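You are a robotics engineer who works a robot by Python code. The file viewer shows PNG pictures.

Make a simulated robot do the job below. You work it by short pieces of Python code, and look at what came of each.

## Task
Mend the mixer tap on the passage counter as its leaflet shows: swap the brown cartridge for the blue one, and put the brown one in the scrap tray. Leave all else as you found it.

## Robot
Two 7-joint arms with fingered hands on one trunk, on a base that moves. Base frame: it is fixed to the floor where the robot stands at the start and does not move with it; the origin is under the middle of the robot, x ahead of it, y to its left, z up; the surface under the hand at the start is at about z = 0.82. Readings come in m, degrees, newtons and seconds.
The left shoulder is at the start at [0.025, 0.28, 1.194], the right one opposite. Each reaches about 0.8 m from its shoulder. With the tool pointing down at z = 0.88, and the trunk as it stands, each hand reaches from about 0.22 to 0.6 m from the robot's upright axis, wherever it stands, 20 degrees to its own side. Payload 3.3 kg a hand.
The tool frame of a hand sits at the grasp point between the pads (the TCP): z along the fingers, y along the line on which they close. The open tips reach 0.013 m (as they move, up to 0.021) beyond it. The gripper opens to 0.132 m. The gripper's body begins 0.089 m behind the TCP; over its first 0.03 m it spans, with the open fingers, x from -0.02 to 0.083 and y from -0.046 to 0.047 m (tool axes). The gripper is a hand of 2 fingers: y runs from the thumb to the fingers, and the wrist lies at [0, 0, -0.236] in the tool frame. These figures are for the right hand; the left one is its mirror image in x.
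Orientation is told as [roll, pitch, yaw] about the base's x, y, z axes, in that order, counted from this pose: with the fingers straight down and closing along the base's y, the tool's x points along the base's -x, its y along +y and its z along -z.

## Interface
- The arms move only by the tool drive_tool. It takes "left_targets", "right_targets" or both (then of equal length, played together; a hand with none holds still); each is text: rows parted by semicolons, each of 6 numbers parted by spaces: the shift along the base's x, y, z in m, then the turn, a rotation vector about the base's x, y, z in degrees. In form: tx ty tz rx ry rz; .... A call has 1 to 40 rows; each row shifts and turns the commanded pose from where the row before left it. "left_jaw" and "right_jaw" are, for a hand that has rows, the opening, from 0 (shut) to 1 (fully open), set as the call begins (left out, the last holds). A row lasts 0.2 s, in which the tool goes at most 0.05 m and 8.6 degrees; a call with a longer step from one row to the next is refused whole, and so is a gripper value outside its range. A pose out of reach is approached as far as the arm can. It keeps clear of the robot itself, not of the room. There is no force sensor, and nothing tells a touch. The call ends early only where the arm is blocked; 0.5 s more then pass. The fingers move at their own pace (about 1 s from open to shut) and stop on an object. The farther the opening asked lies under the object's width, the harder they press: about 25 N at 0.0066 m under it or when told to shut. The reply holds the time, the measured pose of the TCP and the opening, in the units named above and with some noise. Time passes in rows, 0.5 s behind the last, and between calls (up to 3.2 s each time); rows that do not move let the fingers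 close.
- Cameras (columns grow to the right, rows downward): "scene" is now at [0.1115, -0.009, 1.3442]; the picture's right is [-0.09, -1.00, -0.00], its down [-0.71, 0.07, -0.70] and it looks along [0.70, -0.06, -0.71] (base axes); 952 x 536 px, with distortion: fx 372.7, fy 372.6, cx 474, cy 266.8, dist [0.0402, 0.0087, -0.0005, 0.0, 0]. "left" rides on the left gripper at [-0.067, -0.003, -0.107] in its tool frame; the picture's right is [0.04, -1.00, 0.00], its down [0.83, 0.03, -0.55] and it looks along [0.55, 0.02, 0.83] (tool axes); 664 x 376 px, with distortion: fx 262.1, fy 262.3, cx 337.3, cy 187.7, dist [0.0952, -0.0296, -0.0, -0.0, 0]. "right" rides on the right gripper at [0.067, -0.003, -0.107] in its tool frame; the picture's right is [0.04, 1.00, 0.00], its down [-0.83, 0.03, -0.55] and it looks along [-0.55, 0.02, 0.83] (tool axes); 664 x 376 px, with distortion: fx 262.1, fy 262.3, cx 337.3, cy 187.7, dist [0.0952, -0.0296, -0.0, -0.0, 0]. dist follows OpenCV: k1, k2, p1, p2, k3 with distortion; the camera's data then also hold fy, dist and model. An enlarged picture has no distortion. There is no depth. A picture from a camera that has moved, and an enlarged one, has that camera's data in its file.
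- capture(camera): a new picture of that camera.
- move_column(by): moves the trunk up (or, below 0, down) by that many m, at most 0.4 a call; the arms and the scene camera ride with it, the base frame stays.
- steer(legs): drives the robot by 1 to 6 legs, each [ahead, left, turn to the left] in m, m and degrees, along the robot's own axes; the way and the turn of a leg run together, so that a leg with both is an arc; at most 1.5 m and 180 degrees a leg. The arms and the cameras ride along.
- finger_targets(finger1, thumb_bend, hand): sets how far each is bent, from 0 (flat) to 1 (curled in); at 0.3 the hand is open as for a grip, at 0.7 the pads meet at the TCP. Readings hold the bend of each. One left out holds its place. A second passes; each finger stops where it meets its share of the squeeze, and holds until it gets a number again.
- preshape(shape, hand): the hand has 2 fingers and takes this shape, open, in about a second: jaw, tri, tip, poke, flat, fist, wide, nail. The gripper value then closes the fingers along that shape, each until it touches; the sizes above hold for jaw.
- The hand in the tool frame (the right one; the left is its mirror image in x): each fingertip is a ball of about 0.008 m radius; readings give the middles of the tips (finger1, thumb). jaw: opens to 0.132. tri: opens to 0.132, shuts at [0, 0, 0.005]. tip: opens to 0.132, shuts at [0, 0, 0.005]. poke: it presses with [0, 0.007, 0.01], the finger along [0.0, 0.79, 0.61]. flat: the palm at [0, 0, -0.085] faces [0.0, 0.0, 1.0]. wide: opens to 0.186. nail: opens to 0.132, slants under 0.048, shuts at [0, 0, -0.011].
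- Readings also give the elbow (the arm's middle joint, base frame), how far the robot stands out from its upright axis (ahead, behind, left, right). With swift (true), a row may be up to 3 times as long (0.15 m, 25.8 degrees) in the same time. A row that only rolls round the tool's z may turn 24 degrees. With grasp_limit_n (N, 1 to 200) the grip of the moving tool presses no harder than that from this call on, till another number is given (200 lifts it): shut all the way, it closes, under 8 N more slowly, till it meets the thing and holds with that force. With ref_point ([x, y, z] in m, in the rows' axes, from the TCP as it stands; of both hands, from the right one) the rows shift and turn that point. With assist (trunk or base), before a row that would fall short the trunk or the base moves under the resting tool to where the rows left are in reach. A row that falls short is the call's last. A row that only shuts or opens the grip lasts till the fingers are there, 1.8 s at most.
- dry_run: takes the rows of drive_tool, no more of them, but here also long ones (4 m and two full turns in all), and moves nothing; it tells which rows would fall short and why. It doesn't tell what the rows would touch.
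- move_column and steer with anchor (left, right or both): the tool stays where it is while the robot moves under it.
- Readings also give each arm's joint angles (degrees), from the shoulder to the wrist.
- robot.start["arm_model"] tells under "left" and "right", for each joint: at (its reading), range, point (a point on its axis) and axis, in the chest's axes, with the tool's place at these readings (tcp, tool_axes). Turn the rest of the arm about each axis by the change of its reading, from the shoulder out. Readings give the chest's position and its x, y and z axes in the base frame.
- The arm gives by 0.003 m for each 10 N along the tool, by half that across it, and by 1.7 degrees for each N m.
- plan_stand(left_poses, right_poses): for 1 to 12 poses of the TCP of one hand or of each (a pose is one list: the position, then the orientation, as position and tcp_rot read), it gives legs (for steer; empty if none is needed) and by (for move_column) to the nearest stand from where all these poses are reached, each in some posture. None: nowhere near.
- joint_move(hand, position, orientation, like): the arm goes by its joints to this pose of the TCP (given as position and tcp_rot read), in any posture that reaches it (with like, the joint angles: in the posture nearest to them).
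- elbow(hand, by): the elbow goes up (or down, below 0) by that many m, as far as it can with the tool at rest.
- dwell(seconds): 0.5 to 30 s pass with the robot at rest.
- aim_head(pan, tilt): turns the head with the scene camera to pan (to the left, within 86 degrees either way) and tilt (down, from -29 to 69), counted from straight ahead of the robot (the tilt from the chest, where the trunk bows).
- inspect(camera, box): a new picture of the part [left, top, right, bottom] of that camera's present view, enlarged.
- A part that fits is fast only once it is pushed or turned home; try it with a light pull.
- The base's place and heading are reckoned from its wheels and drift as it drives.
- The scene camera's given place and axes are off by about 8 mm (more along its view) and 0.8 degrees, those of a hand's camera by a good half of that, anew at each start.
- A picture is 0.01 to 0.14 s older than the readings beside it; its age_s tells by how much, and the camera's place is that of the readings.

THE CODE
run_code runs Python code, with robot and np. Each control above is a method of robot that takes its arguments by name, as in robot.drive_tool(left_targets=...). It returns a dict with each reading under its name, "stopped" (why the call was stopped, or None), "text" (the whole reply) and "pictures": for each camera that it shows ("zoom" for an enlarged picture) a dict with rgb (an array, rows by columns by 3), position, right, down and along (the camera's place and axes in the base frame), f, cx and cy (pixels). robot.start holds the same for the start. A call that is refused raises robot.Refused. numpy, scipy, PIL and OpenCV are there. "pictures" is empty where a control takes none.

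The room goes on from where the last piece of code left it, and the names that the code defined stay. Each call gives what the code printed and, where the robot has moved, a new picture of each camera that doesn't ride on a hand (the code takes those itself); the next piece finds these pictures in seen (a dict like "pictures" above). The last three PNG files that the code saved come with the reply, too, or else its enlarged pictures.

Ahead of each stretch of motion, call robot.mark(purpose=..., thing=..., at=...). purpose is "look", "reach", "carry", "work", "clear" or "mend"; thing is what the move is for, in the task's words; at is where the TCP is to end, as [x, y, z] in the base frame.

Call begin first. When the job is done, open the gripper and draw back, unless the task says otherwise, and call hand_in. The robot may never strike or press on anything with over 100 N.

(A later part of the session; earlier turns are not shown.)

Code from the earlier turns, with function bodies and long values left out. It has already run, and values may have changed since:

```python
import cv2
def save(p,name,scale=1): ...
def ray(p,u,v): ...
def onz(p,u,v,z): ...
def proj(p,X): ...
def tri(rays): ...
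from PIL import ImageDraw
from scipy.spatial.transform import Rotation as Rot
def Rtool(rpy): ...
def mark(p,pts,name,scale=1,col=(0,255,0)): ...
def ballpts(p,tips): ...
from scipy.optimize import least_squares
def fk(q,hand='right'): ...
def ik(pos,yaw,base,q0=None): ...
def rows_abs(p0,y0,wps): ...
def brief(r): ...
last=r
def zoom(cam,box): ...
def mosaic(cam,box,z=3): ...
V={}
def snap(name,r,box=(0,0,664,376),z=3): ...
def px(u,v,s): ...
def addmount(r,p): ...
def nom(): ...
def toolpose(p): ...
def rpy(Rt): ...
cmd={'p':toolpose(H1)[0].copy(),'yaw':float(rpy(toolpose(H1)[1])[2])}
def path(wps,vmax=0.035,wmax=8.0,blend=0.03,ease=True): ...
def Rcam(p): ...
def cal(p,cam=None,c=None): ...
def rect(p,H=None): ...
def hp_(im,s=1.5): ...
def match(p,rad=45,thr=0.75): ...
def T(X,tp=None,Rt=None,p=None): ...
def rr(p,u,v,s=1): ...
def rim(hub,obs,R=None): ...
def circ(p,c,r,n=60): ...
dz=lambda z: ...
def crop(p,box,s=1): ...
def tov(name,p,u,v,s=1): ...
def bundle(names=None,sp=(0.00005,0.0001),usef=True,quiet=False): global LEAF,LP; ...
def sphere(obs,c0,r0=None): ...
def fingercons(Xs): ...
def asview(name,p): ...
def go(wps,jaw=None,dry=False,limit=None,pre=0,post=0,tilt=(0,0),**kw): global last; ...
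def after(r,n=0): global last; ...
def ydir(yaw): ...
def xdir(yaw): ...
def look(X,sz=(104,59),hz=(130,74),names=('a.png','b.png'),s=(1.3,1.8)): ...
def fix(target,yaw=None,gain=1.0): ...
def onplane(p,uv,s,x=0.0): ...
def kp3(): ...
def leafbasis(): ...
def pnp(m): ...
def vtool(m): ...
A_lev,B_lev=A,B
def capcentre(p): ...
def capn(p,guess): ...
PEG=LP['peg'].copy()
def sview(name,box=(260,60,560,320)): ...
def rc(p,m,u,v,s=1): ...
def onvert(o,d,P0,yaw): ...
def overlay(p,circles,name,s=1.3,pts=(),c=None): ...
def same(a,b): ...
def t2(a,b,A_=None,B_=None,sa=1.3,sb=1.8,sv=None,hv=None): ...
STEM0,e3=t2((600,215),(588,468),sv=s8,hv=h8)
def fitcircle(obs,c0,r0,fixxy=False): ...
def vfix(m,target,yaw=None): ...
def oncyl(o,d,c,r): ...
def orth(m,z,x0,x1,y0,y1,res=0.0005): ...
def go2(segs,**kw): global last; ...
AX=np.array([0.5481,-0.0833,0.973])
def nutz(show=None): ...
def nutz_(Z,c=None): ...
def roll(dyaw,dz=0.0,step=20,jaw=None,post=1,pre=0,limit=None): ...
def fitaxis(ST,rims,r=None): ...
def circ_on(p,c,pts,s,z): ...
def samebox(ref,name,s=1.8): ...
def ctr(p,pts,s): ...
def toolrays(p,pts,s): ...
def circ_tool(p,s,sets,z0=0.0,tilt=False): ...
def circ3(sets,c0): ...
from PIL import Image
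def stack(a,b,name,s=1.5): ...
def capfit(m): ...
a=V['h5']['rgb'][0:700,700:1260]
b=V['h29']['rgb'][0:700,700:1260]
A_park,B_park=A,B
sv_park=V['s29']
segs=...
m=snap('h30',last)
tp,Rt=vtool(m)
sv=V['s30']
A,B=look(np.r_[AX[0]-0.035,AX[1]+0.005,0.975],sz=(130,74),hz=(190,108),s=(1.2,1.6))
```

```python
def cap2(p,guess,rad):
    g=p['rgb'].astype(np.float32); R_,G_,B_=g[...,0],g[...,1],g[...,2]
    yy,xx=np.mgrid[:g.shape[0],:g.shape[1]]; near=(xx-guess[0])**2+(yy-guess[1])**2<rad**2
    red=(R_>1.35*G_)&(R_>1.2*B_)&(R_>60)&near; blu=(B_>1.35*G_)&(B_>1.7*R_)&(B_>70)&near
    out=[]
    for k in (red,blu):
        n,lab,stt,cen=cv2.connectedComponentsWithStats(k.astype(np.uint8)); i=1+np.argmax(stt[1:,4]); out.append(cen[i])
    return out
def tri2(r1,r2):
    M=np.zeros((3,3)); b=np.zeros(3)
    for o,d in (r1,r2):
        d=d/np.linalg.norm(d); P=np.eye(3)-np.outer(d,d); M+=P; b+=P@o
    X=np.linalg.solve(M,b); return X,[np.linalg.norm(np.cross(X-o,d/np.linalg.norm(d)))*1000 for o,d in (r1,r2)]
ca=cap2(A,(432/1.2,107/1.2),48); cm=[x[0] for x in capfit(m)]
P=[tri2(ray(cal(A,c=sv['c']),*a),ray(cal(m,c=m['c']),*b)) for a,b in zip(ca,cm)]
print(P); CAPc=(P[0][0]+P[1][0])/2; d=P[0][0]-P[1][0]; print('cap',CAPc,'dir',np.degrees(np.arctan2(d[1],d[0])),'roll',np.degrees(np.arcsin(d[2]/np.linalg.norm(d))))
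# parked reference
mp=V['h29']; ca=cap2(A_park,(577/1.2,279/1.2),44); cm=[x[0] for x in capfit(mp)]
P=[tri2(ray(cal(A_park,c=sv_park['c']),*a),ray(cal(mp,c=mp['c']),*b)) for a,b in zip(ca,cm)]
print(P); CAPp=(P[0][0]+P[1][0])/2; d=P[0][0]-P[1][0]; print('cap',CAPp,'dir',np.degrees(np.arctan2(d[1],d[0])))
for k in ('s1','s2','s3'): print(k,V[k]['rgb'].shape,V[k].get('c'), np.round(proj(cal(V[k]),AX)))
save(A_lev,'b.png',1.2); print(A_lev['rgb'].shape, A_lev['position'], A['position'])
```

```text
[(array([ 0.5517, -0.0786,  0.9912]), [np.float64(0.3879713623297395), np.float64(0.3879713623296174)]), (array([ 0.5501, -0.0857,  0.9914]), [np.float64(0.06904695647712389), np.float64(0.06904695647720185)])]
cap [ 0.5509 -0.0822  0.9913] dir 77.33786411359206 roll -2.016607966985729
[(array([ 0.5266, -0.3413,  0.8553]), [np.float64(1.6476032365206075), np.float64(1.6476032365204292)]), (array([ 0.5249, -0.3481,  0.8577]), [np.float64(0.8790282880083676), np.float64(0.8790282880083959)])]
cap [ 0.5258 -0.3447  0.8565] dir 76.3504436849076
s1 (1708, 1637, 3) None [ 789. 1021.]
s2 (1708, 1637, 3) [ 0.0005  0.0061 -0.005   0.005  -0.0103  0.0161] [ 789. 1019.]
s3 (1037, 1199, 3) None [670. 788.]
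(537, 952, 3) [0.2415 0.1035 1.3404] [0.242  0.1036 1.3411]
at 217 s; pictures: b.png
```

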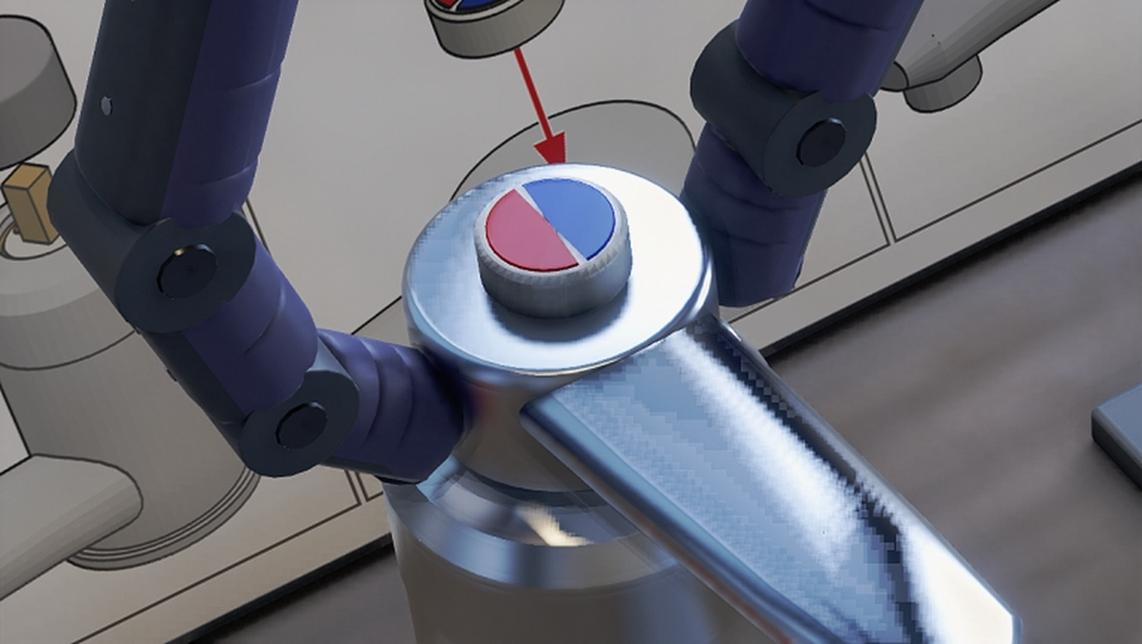

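```python
s2=V['s2']; print(s2['position'],s2['f'],A['f'])
crop=s2['rgb'][940:1260,700:1100]; Image.fromarray(crop).resize((1200,960),Image.LANCZOS).save('b.png')
Zt=A['rgb'][300:450,520:700]; Image.fromarray(Zt).resize((900,750),Image.LANCZOS).save('a.png')
h5=V['h5']; print(h5.get('c'), vtool(h5)[0], rpy(vtool(h5)[1]))
def capcirc(p,guess,rad):
    """centre of the coloured disc from its outline"""
    g=p['rgb'].astype(np.float32); R_,G_,B_=g[...,0],g[...,1],g[...,2]
    yy,xx=np.mgrid[:g.shape[0],:g.shape[1]]; near=(xx-guess[0])**2+(yy-guess[1])**2<rad**2
    red=(R_>1.35*G_)&(R_>1.2*B_)&(R_>60)&near; blu=(B_>1.35*G_)&(B_>1.7*R_)&(B_>70)&near
    pts=[]
    for k in (red,blu):
        n,lab,stt,cen=cv2.connectedComponentsWithStats(k.astype(np.uint8)); i=1+np.argmax(stt[1:,4]); pts.append(np.argwhere(lab==i)[:,::-1])
    pts=np.concatenate(pts).astype(np.int32); hull=cv2.convexHull(pts); M=cv2.moments(hull); return np.array([M['m10'],M['m01']])/M['m00'],cv2.fitEllipse(hull)
cs=capcirc(s2,(789,1019),30); ch=capcirc(h5,(984,575),60); cA=capcirc(A,(432/1.2,107/1.2),48); cM=capcirc(m,(984,580),60)
print(cs,ch,cA,cM)
print('seated',tri2(ray(cal(s2,c=s2['c']),*cs[0]),ray(cal(h5,c=h5['c']),*ch[0])))
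print('now',tri2(ray(cal(A,c=sv['c']),*cA[0]),ray(cal(m,c=m['c']),*cM[0])))
```

```text
[0.2417 0.1038 1.3402] 1500.6999999999998 2703.9
[ 0.0005  0.0012 -0.0048 -0.0031  0.0065  0.0052] [ 0.5475 -0.0839  0.96  ] [-0.1142 -0.0439 -7.4208]
(array([ 788.6028, 1019.1735]), ((788.6510620117188, 1019.2546997070312), (32.388301849365234, 45.89158630371094), 82.3974609375)) (array([983.4957, 575.2685]), ((983.4505004882812, 575.2283935546875), (88.00289154052734, 106.40345001220703), 91.25570678710938)) (array([359.4542,  88.6272]), ((359.4651184082031, 88.65361022949219), (59.107948303222656, 85.67852020263672), 81.66140747070312)) (array([983.7849, 580.2565]), ((983.726806640625, 580.2799072265625), (90.68766784667969, 105.339111328125), 89.82145690917969))
seated (array([ 0.5481, -0.0833,  0.9729]), [np.float64(0.10175158218717698), np.float64(0.10175158218714196)])
now (array([ 0.5508, -0.0823,  0.9911]), [np.float64(0.10340210151051558), np.float64(0.10340210151069974)])
at 217 s; pictures: b.png, a.png
```

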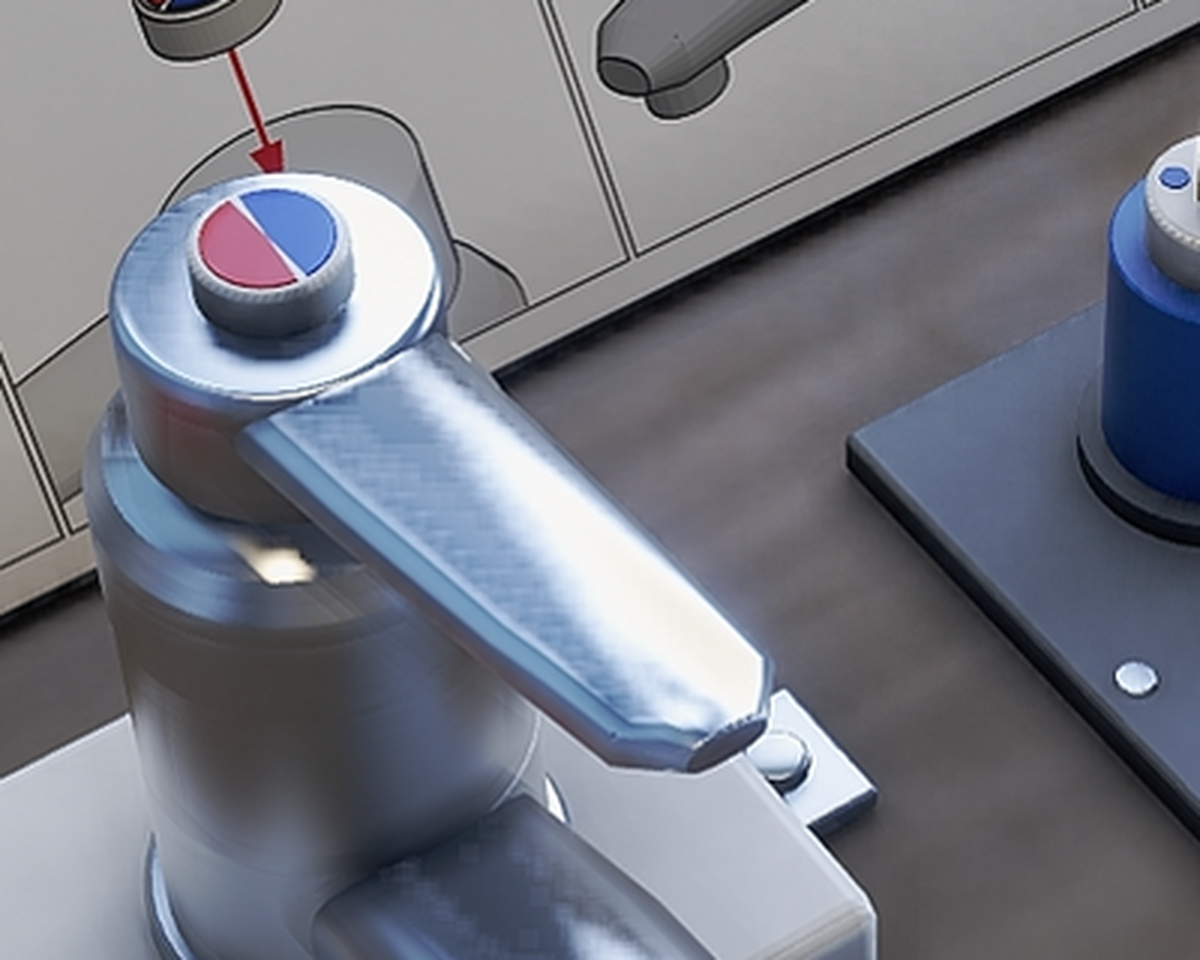

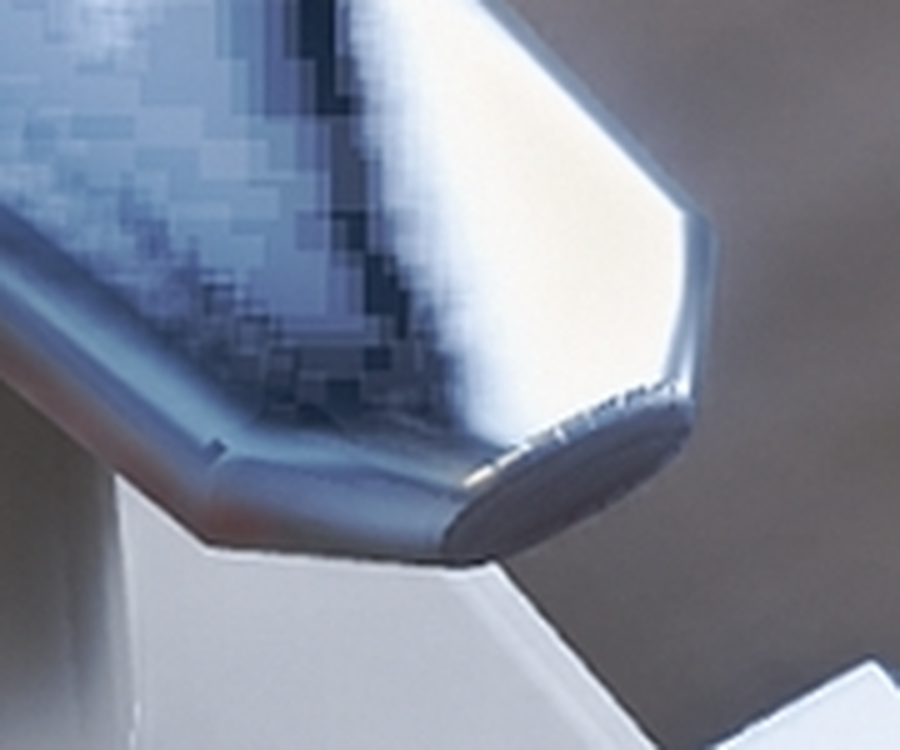

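```python
CAP0=np.array([0.5481,-0.0833,0.9729]); CAPn=np.array([0.5508,-0.0823,0.9911])
q2=cal(s2,c=s2['c']); qa=cal(A,c=sv['c'])
def P2(u,v): return ((u+0.5)/3-0.5+700,(v+0.5)/3-0.5+940)
def PA(u,v): return ((u+0.5)/5-0.5+520,(v+0.5)/5-0.5+300)
yw=np.radians(-7.8); ex=np.array([np.cos(yw),np.sin(yw),0]); ey=np.array([-np.sin(yw),np.cos(yw),0])
def onplane(q,uv,off):
    o,d=ray(q,*uv); return o+d*((CAP0+off*ey-o)@ey)/(d@ey)
feats=[((729,742),(566,478),0.0),((612,766),(207,546),0.009),((773,660),(712,222),-0.010)]
LEVF=[]
for a,b,off in feats:
    X=onplane(q2,P2(*a),off); v=X-CAP0; LEVF.append(v)
    def f(x):
        R=Rot.from_rotvec([0,0,np.radians(x[1])]).as_matrix()@Rot.from_rotvec(ey*np.radians(x[0])).as_matrix()
        return proj(qa,CAPn+R@v)-np.array(PA(*b))
    s_=least_squares(f,[0,0]); print(np.round([v@ex,v@ey,v[2]],4),'pitch,yaw',s_.x)
    R=Rot.from_rotvec([0,0,np.radians(s_.x[1])]).as_matrix()@Rot.from_rotvec(ey*np.radians(s_.x[0])).as_matrix()
    mouth=CAPn+R@[0,0,-0.029]; print('mouth',mouth,'off mm',(mouth-STEM0)*1000)
print(STEM0, cmd)
```

```text
[-0.0951 -0.      0.0063] pitch,yaw [-0.0421 -1.0792]
mouth [ 0.5508 -0.0823  0.9621] off mm [2.8723 0.961  3.1811]
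[-0.0867  0.009   0.0001] pitch,yaw [ 0.1275 -1.0899]
mouth [ 0.5507 -0.0823  0.9621] off mm [2.7875 0.9743 3.1812]
[-0.0883 -0.01    0.0055] pitch,yaw [ 0.2436 -1.0184]
mouth [ 0.5507 -0.0823  0.9621] off mm [2.7294 0.9832 3.1813]
[ 0.5479 -0.0833  0.9589] {'p': array([ 0.5458, -0.0846,  0.9785]), 'yaw': -7.8}
at 217 s; pictures: none, as the robot has not moved
```

```python
def levpose(name,tipguess=None):
    global A,B,m,sv
    m=snap('h'+name,last); pnp(m); tp,Rt=vtool(m); sview('s'+name); sv=V['s'+name]
    A,B=look(np.r_[AX[0]-0.035,AX[1]+0.005,tp[2]-0.004],sz=(130,74),hz=(190,108),s=(1.2,1.6))
    X=tp+Rt@[-0.001,0.001,-0.0125]
    cA=capcirc(A,proj(cal(A,c=sv['c']),X),55); cM=capcirc(m,proj(cal(m,c=m['c']),X),70)
    c,res=tri2(ray(cal(A,c=sv['c']),*cA[0]),ray(cal(m,c=m['c']),*cM[0]))
    print('tool',tp,rpy(Rt),'cap',c,'off mm',np.round((c-CAP0)*1000,2),np.round(res,2))
    qa=cal(A,c=sv['c']); u,v=proj(qa,c+LEVF[0]); u0,v0=int(u-110),int(v-90)
    im=Image.fromarray(A['rgb'][v0:v0+150,u0:u0+180]).resize((900,750),Image.LANCZOS); d=ImageDraw.Draw(im)
    for f_ in LEVF:
        a,b=proj(qa,c+f_); a=(a-u0+0.5)*5-0.5; b=(b-v0+0.5)*5-0.5; d.line([a-9,b,a+9,b],fill=(255,0,0)); d.line([a,b-9,a,b+9],fill=(255,0,0))
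    im.save('c.png'); return c,(u0,v0)
r=go2([([(0.5431,-0.0857,0.9778,-6.75)],dict(vmax=0.004,ease=False)),([(0.5431,-0.0857,0.9772,-6.75)],dict(vmax=0.004,ease=False)),([(0.5431,-0.0857,0.9705,-6.75)],dict(vmax=0.0025,ease=False))],tilt=(0.2,1.5),post=1)
c,o=levpose('31')
```

```text
t 218.5 rows 6 stopped None | cmd [ 0.5431 -0.0857  0.9705 -6.75  ] | tool [ 0.5459 -0.083   0.9708] [-0.04  5.53 -6.56] err mm [2.8 2.7 0.3] | w 0.0341 [0.61, 0.6] [[0.0001, 0.0244, 0.0046], [0.0003, -0.0236, 0.0038]] | q [124.0, 26.0, -123.2, 99.0, -69.6, 30.9, 75.2]
matches 62 rms px 0.23
pnp right n 62 rms 0.246 d mm [-1.11  0.59 -1.06] deg [-0.062 -0.031  0.001]
matches 123 rms px 0.09
pnp scene n 123 rms 0.09200000000000001 d mm [ 0.34 -0.07  0.03] deg [-0.008 -0.006  0.007]
tool [ 0.546  -0.0842  0.9721] [-0.0672  5.4695 -6.5793] cap [ 0.5489 -0.0836  0.9847] off mm [ 0.82 -0.35 11.84] [0.1 0.1]
at 219 s; pictures: scene, a.png, b.png, c.png
```

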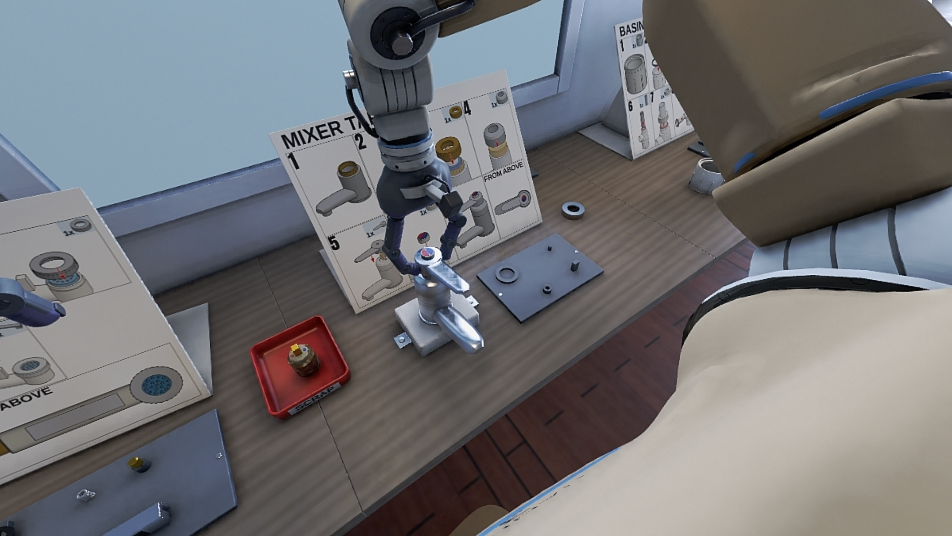

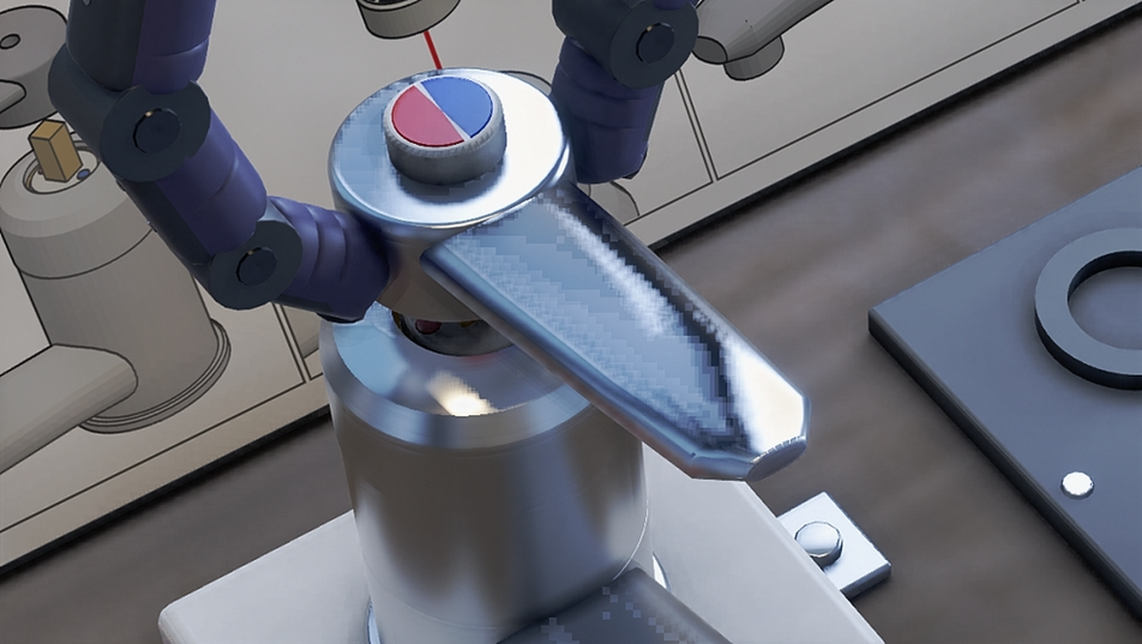

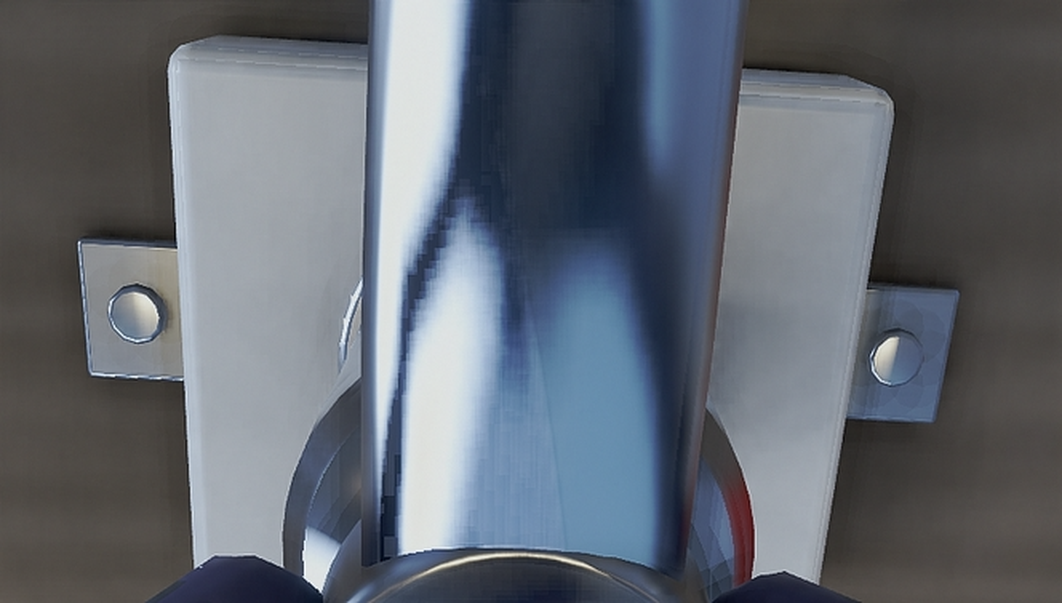

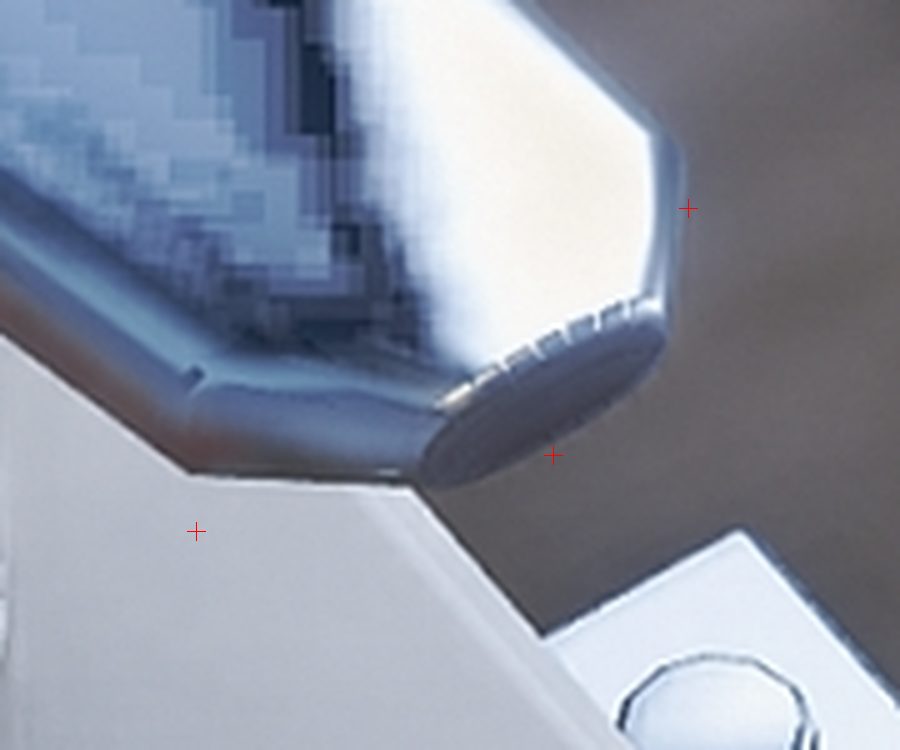

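```python
robot.mark(purpose='work', thing='lever', at=[0.5457,-0.084,0.960])
r=go([(0.5426,-0.0855,0.9555,-6.75)],vmax=0.003,tilt=(-0.2,-1.5),post=2)
c,o=levpose('32')
```

```text
t 220.4 rows 9 stopped None | cmd [ 0.5426 -0.0855  0.9555 -6.75  ] | tool [ 0.5453 -0.0814  0.9607] [ 0.04  4.18 -6.68] err mm [2.7 4.1 5.2] | w 0.0342 [0.61, 0.6] [[-0.0006, 0.0242, 0.0036], [0.0003, -0.0236, 0.0038]] | q [122.6, 26.9, -122.9, 100.9, -68.5, 27.6, 76.7]
matches 56 rms px 0.1
pnp right n 56 rms 0.10800000000000001 d mm [-2.29  0.09  0.58] deg [ 0.102 -0.046 -0.053]
matches 121 rms px 0.07
pnp scene n 121 rms 0.072 d mm [-0.09 -0.27  0.21] deg [-0.022  0.001 -0.01 ]
tool [ 0.5453 -0.0838  0.9601] [-0.026   4.2812 -6.657 ] cap [ 0.5479 -0.0833  0.9731] off mm [-0.15 -0.01  0.25] [0.04 0.04]
at 220 s; pictures: scene, a.png, b.png, c.png
```

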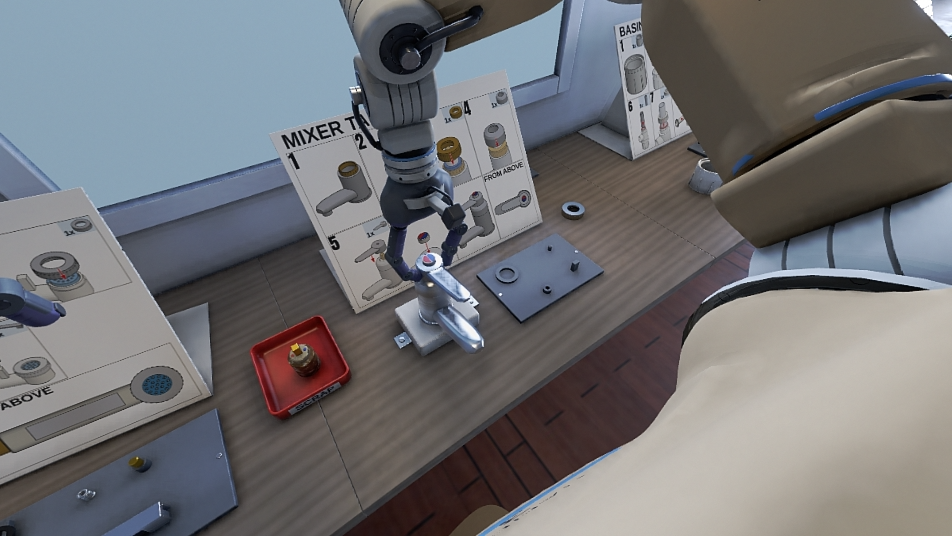

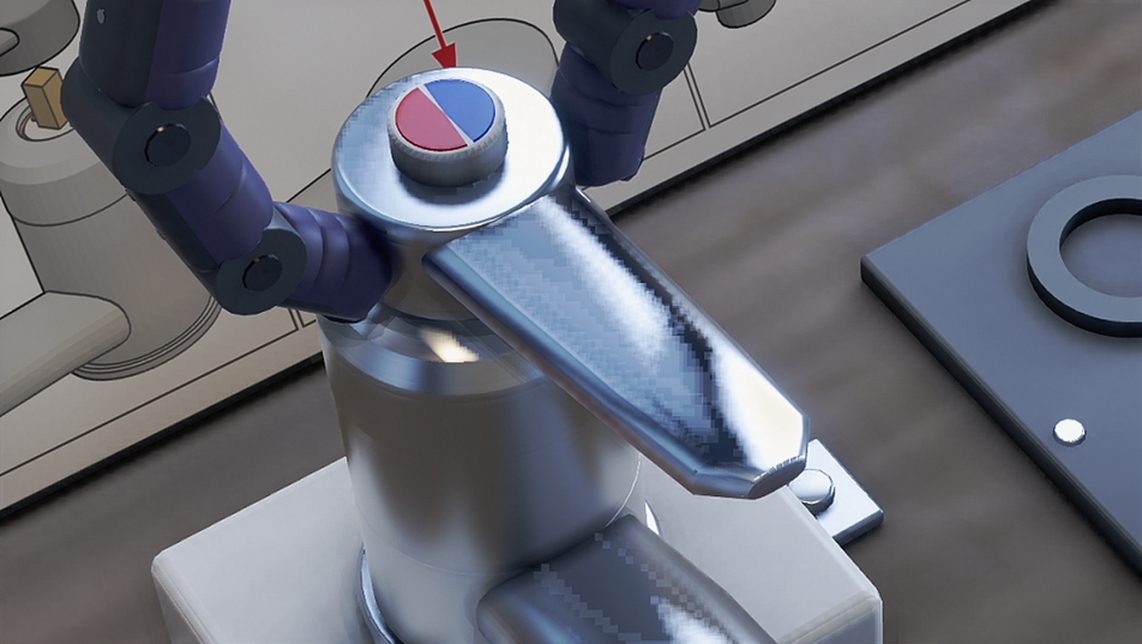

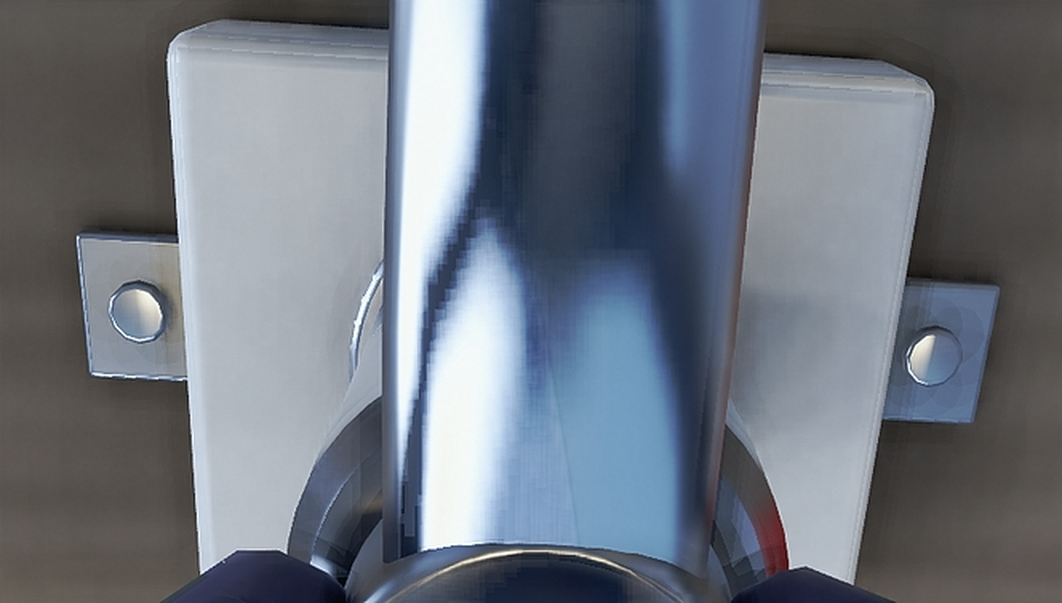

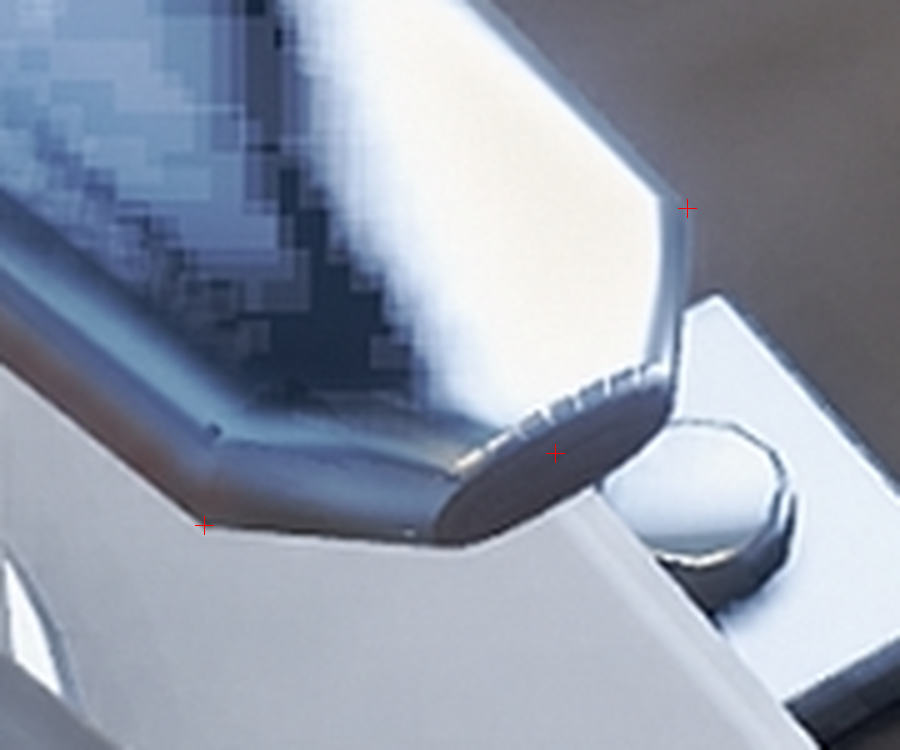

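```python
r=go([(0.5427,-0.0855,0.9525,-6.75)],vmax=0.002,post=1)
c,o=levpose('33')
qs=cal(A,c=sv['c']); cA=capcirc(A,proj(qs,c),55)[0]; print('scene-only z on axis', [ (z, np.round(proj(qs,np.r_[CAP0[:2],z])-cA,2)) for z in (0.9725,0.9729,0.9733)])
print('ref', np.round(proj(q2,CAP0)-cs[0],2))
```

```text
t 221.3 rows 4 stopped None | cmd [ 0.5427 -0.0855  0.9525 -6.75  ] | tool [ 0.5453 -0.0813  0.9602] [-0.01  4.17 -6.68] err mm [2.6 4.2 7.7] | w 0.0345 [0.61, 0.6] [[-0.0006, 0.0242, 0.0036], [0.0003, -0.0236, 0.0038]] | q [122.4, 26.7, -122.9, 100.6, -68.5, 27.6, 76.6]
matches 57 rms px 0.11
pnp right n 57 rms 0.12 d mm [-2.26  0.04  0.62] deg [ 0.087 -0.032 -0.039]
matches 121 rms px 0.08
pnp scene n 121 rms 0.07600000000000001 d mm [ 0.07 -0.06 -0.06] deg [-0.008 -0.001 -0.002]
tool [ 0.5453 -0.0836  0.9596] [-0.0587  4.2565 -6.6661] cap [ 0.5479 -0.0833  0.9731] off mm [-0.15 -0.01  0.25] [0.05 0.05]
scene-only z on axis [(0.9725, array([0.05, 2.09])), (0.9729, array([-0.17,  0.62])), (0.9733, array([-0.4 , -0.84]))]
ref [0.24 0.28]
at 221 s; pictures: scene, a.png, b.png, c.png
```

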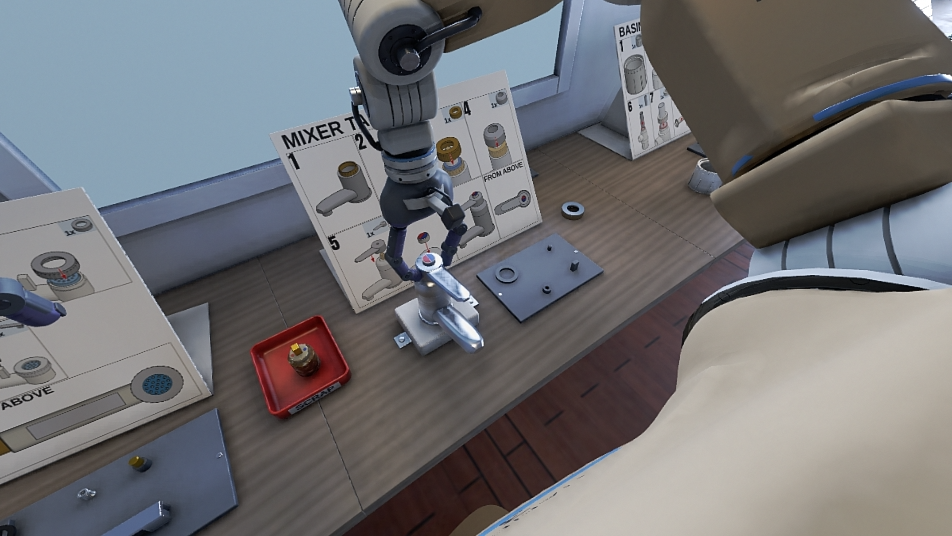

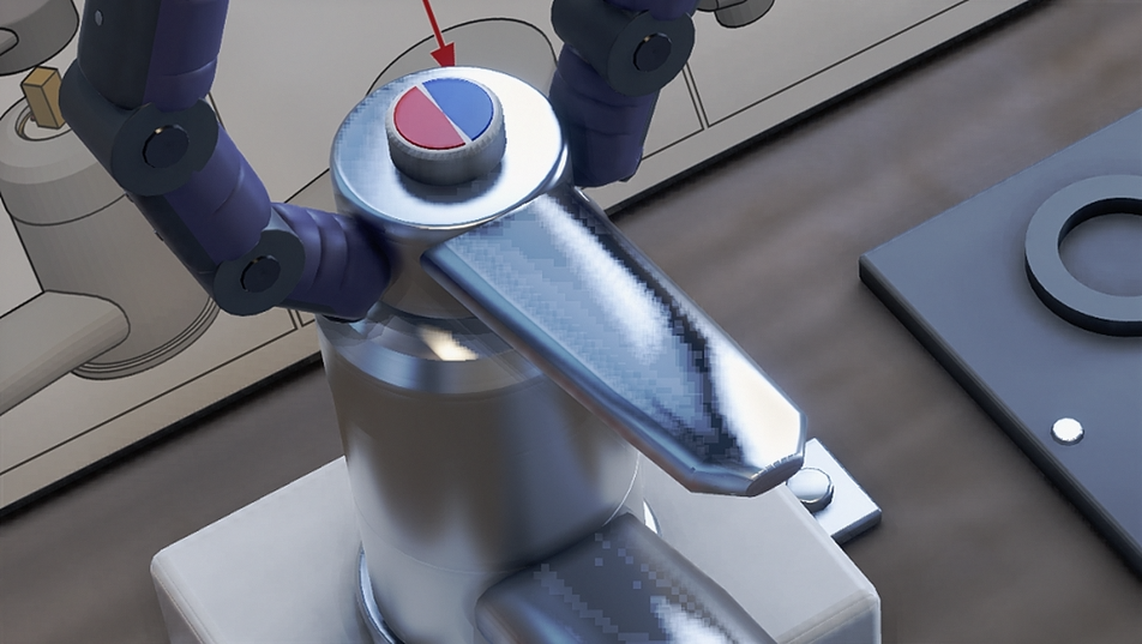

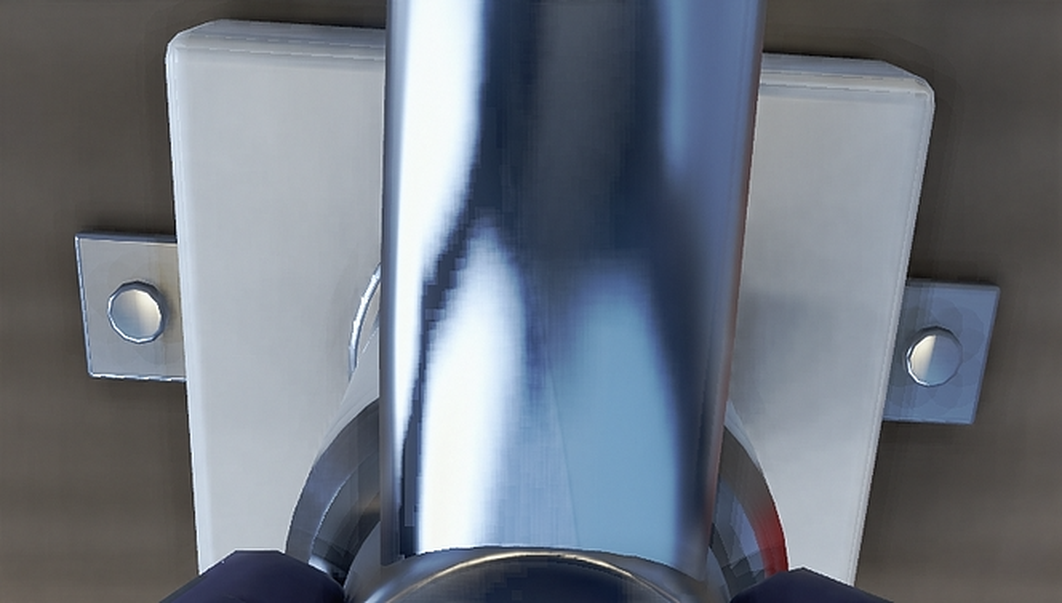

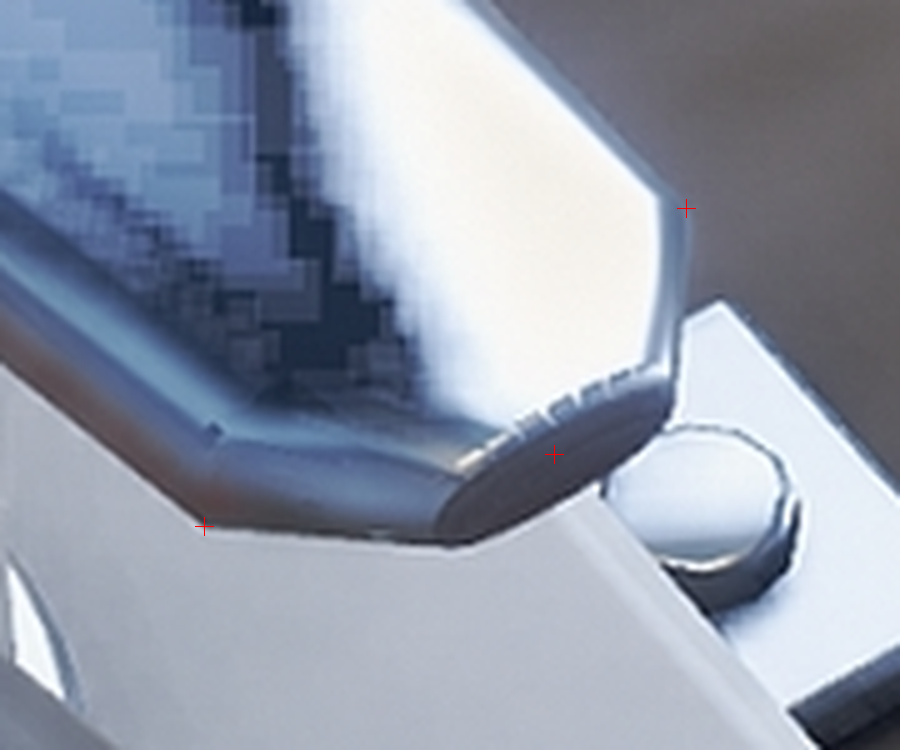

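```python
robot.mark(purpose='clear', thing='mixer tap', at=[0.47,-0.20,1.09])
r=go([(0.5430,-0.0853,0.9585,-6.75)],vmax=0.006,post=0)
r=go2([([(0.5430,-0.0853,0.9595,-6.75)],dict(vmax=0.0005,ease=False)),
       ([(0.5430,-0.0853,1.05,-6.75),(0.47,-0.20,1.09,-6.75)],dict(vmax=0.032,blend=0.04))],jaw=0.75,pre=1,post=1,tilt=(-0.53,-3.96))
sview('s34'); sv=V['s34']
S=robot.capture(camera='scene')['pictures']['scene']
u,v=proj(cal(S,'scene'),np.r_[AX[0]-0.02,AX[1],0.92]); A=zoom('scene',[u-120,v-68,u+120,v+68]); A['cam']='scene'; save(A,'a.png',1.2)
qs=cal(A,c=sv['c']); cA=capcirc(A,proj(qs,CAP0),30)[0]; print(np.round(proj(qs,CAP0)-cA,2))
u,v=proj(cal(S,'scene'),np.r_[0.615,0.112,0.85]); B=zoom('scene',[u-100,v-56,u+100,v+56]); B['cam']='scene'; save(B,'b.png',1.0)
Hh=robot.capture(camera='right')['pictures']['right']; save(Hh,'c.png',1.6)
```

```text
t 222.2 rows 3 stopped None | cmd [ 0.543  -0.0853  0.9585 -6.75  ] | tool [ 0.5452 -0.0813  0.9611] [-0.04  4.25 -6.68] err mm [2.2 4.  2.6] | w 0.0343 [0.61, 0.6] [[-0.0006, 0.0242, 0.0036], [0.0003, -0.0236, 0.0038]] | q [122.7, 26.8, -122.7, 101.0, -68.7, 27.7, 76.9]
t 226.4 rows 13 stopped None | cmd [ 0.47 -0.2   1.09 -6.75] | tool [ 0.473  -0.1986  1.0901] [-0.13  0.15 -6.57] err mm [3.  1.4 0.1] | w 0.0973 [0.4, 0.41] [[0.0003, 0.0569, 0.0053], [0.0003, -0.0574, 0.0049]] | q [155.5, 46.0, -131.1, 115.4, -83.6, 40.4, 62.2]
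matches 148 rms px 0.06
pnp scene n 148 rms 0.06 d mm [ 0.71 -0.05 -0.02] deg [-0.009 -0.026  0.013]
[0.21 0.54]
at 226 s; pictures: scene, a.png, b.png, c.png
```

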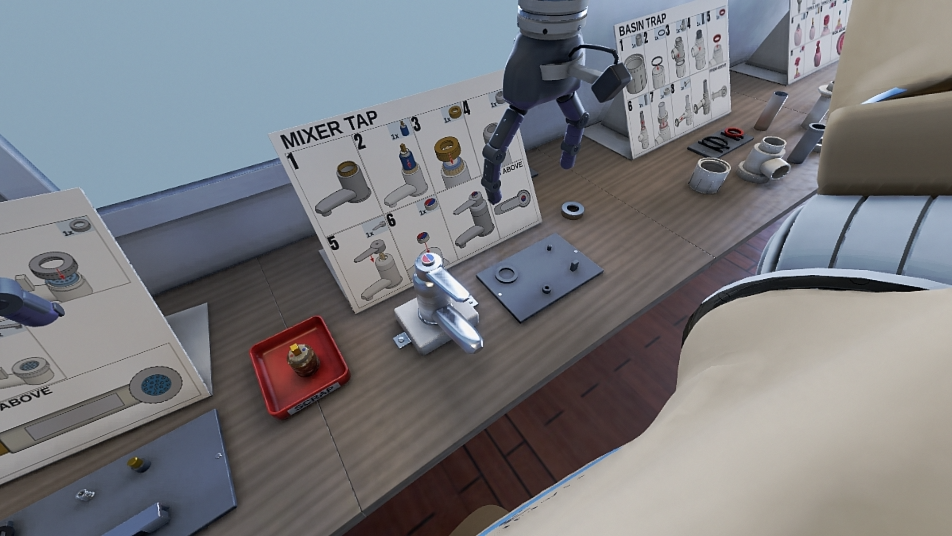

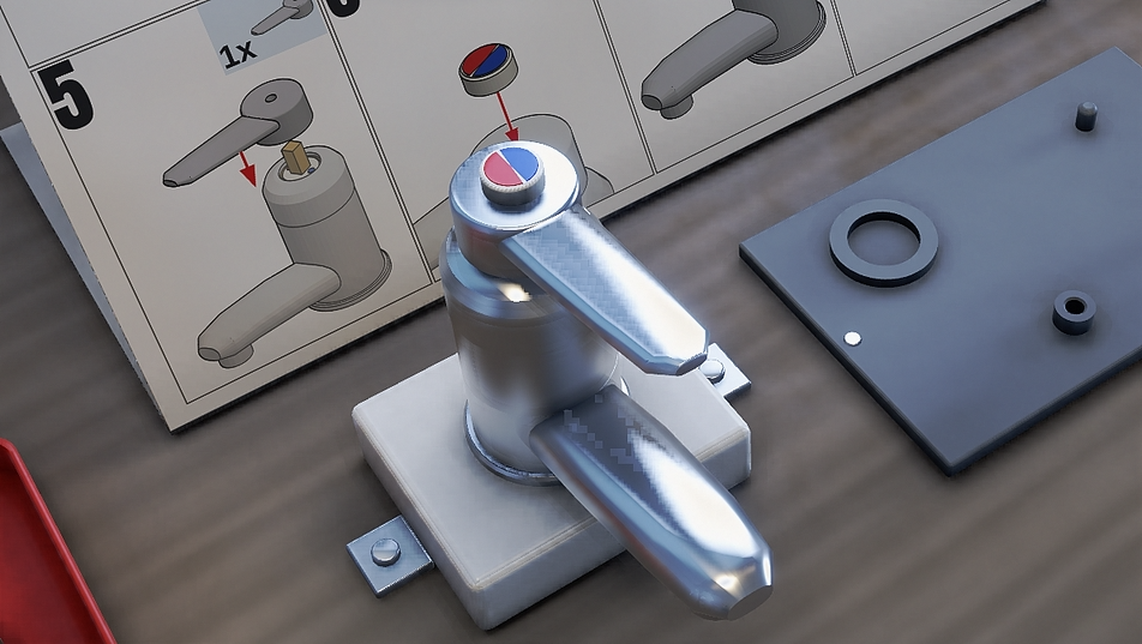

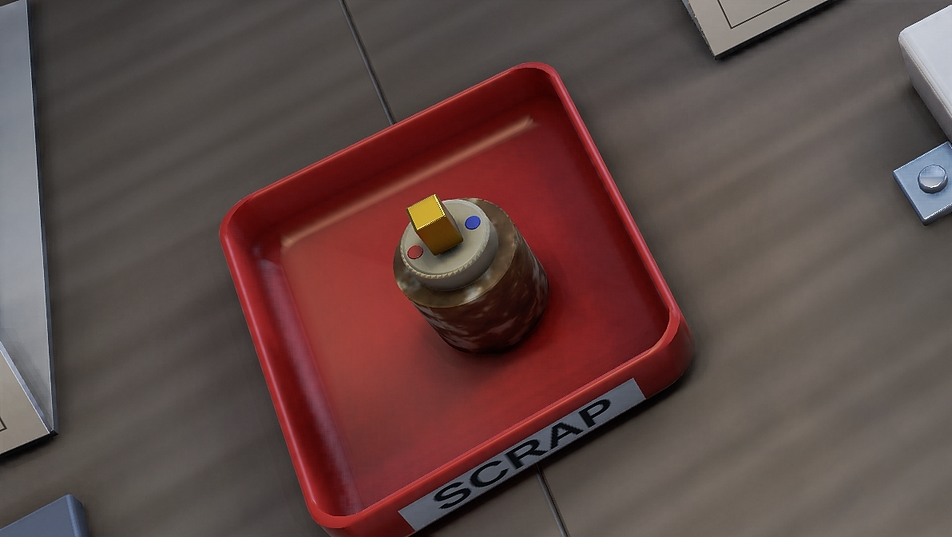

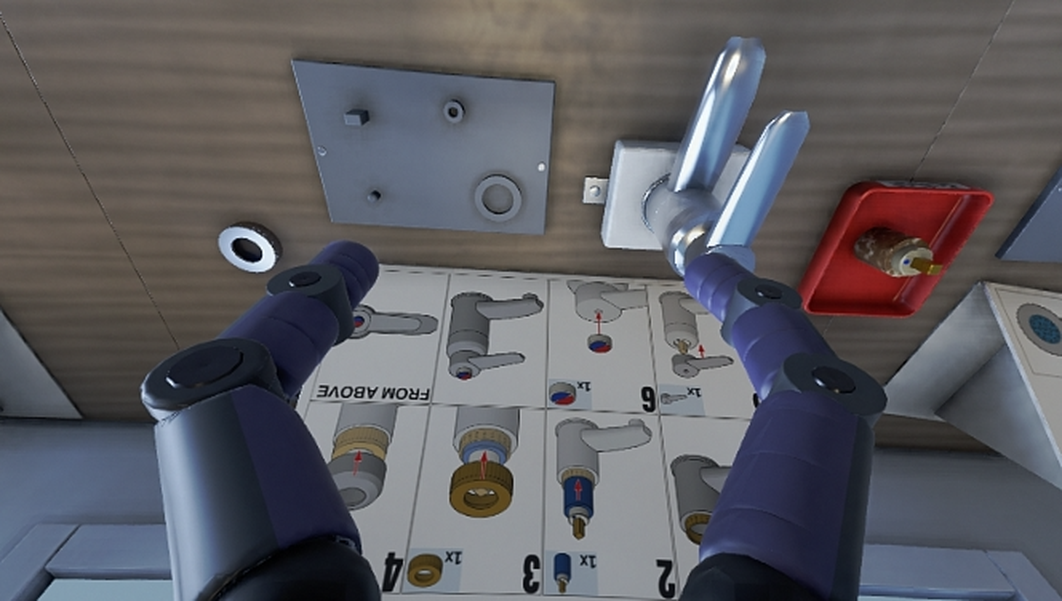

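```python
m_end=mosaic('scene',(230,110,640,450),3)
H0,W0=s2['rgb'].shape[:2]
qe=cal(m_end,c=sv['c']); q0=cal(s2,c=s2['c'])
K=lambda q:np.array([[q['f'],0,q['cx']],[0,q['f'],q['cy']],[0,0,1]]); Rm=lambda q:np.array([q['right'],q['down'],q['along']])
Hm=K(qe)@Rm(qe)@Rm(q0).T@np.linalg.inv(K(q0))
w=cv2.warpPerspective(s2['rgb'],Hm,m_end['rgb'].shape[1::-1])
im=np.hstack([w,m_end['rgb']]); Image.fromarray(im).resize((1600,int(1600*im.shape[0]/im.shape[1])),Image.LANCZOS).save('a.png')
Image.fromarray(cv2.absdiff(w,m_end['rgb'])).resize((1100,int(1100*w.shape[0]/w.shape[1]))).save('b.png')
```

```text
at 226 s; pictures: a.png, b.png
```

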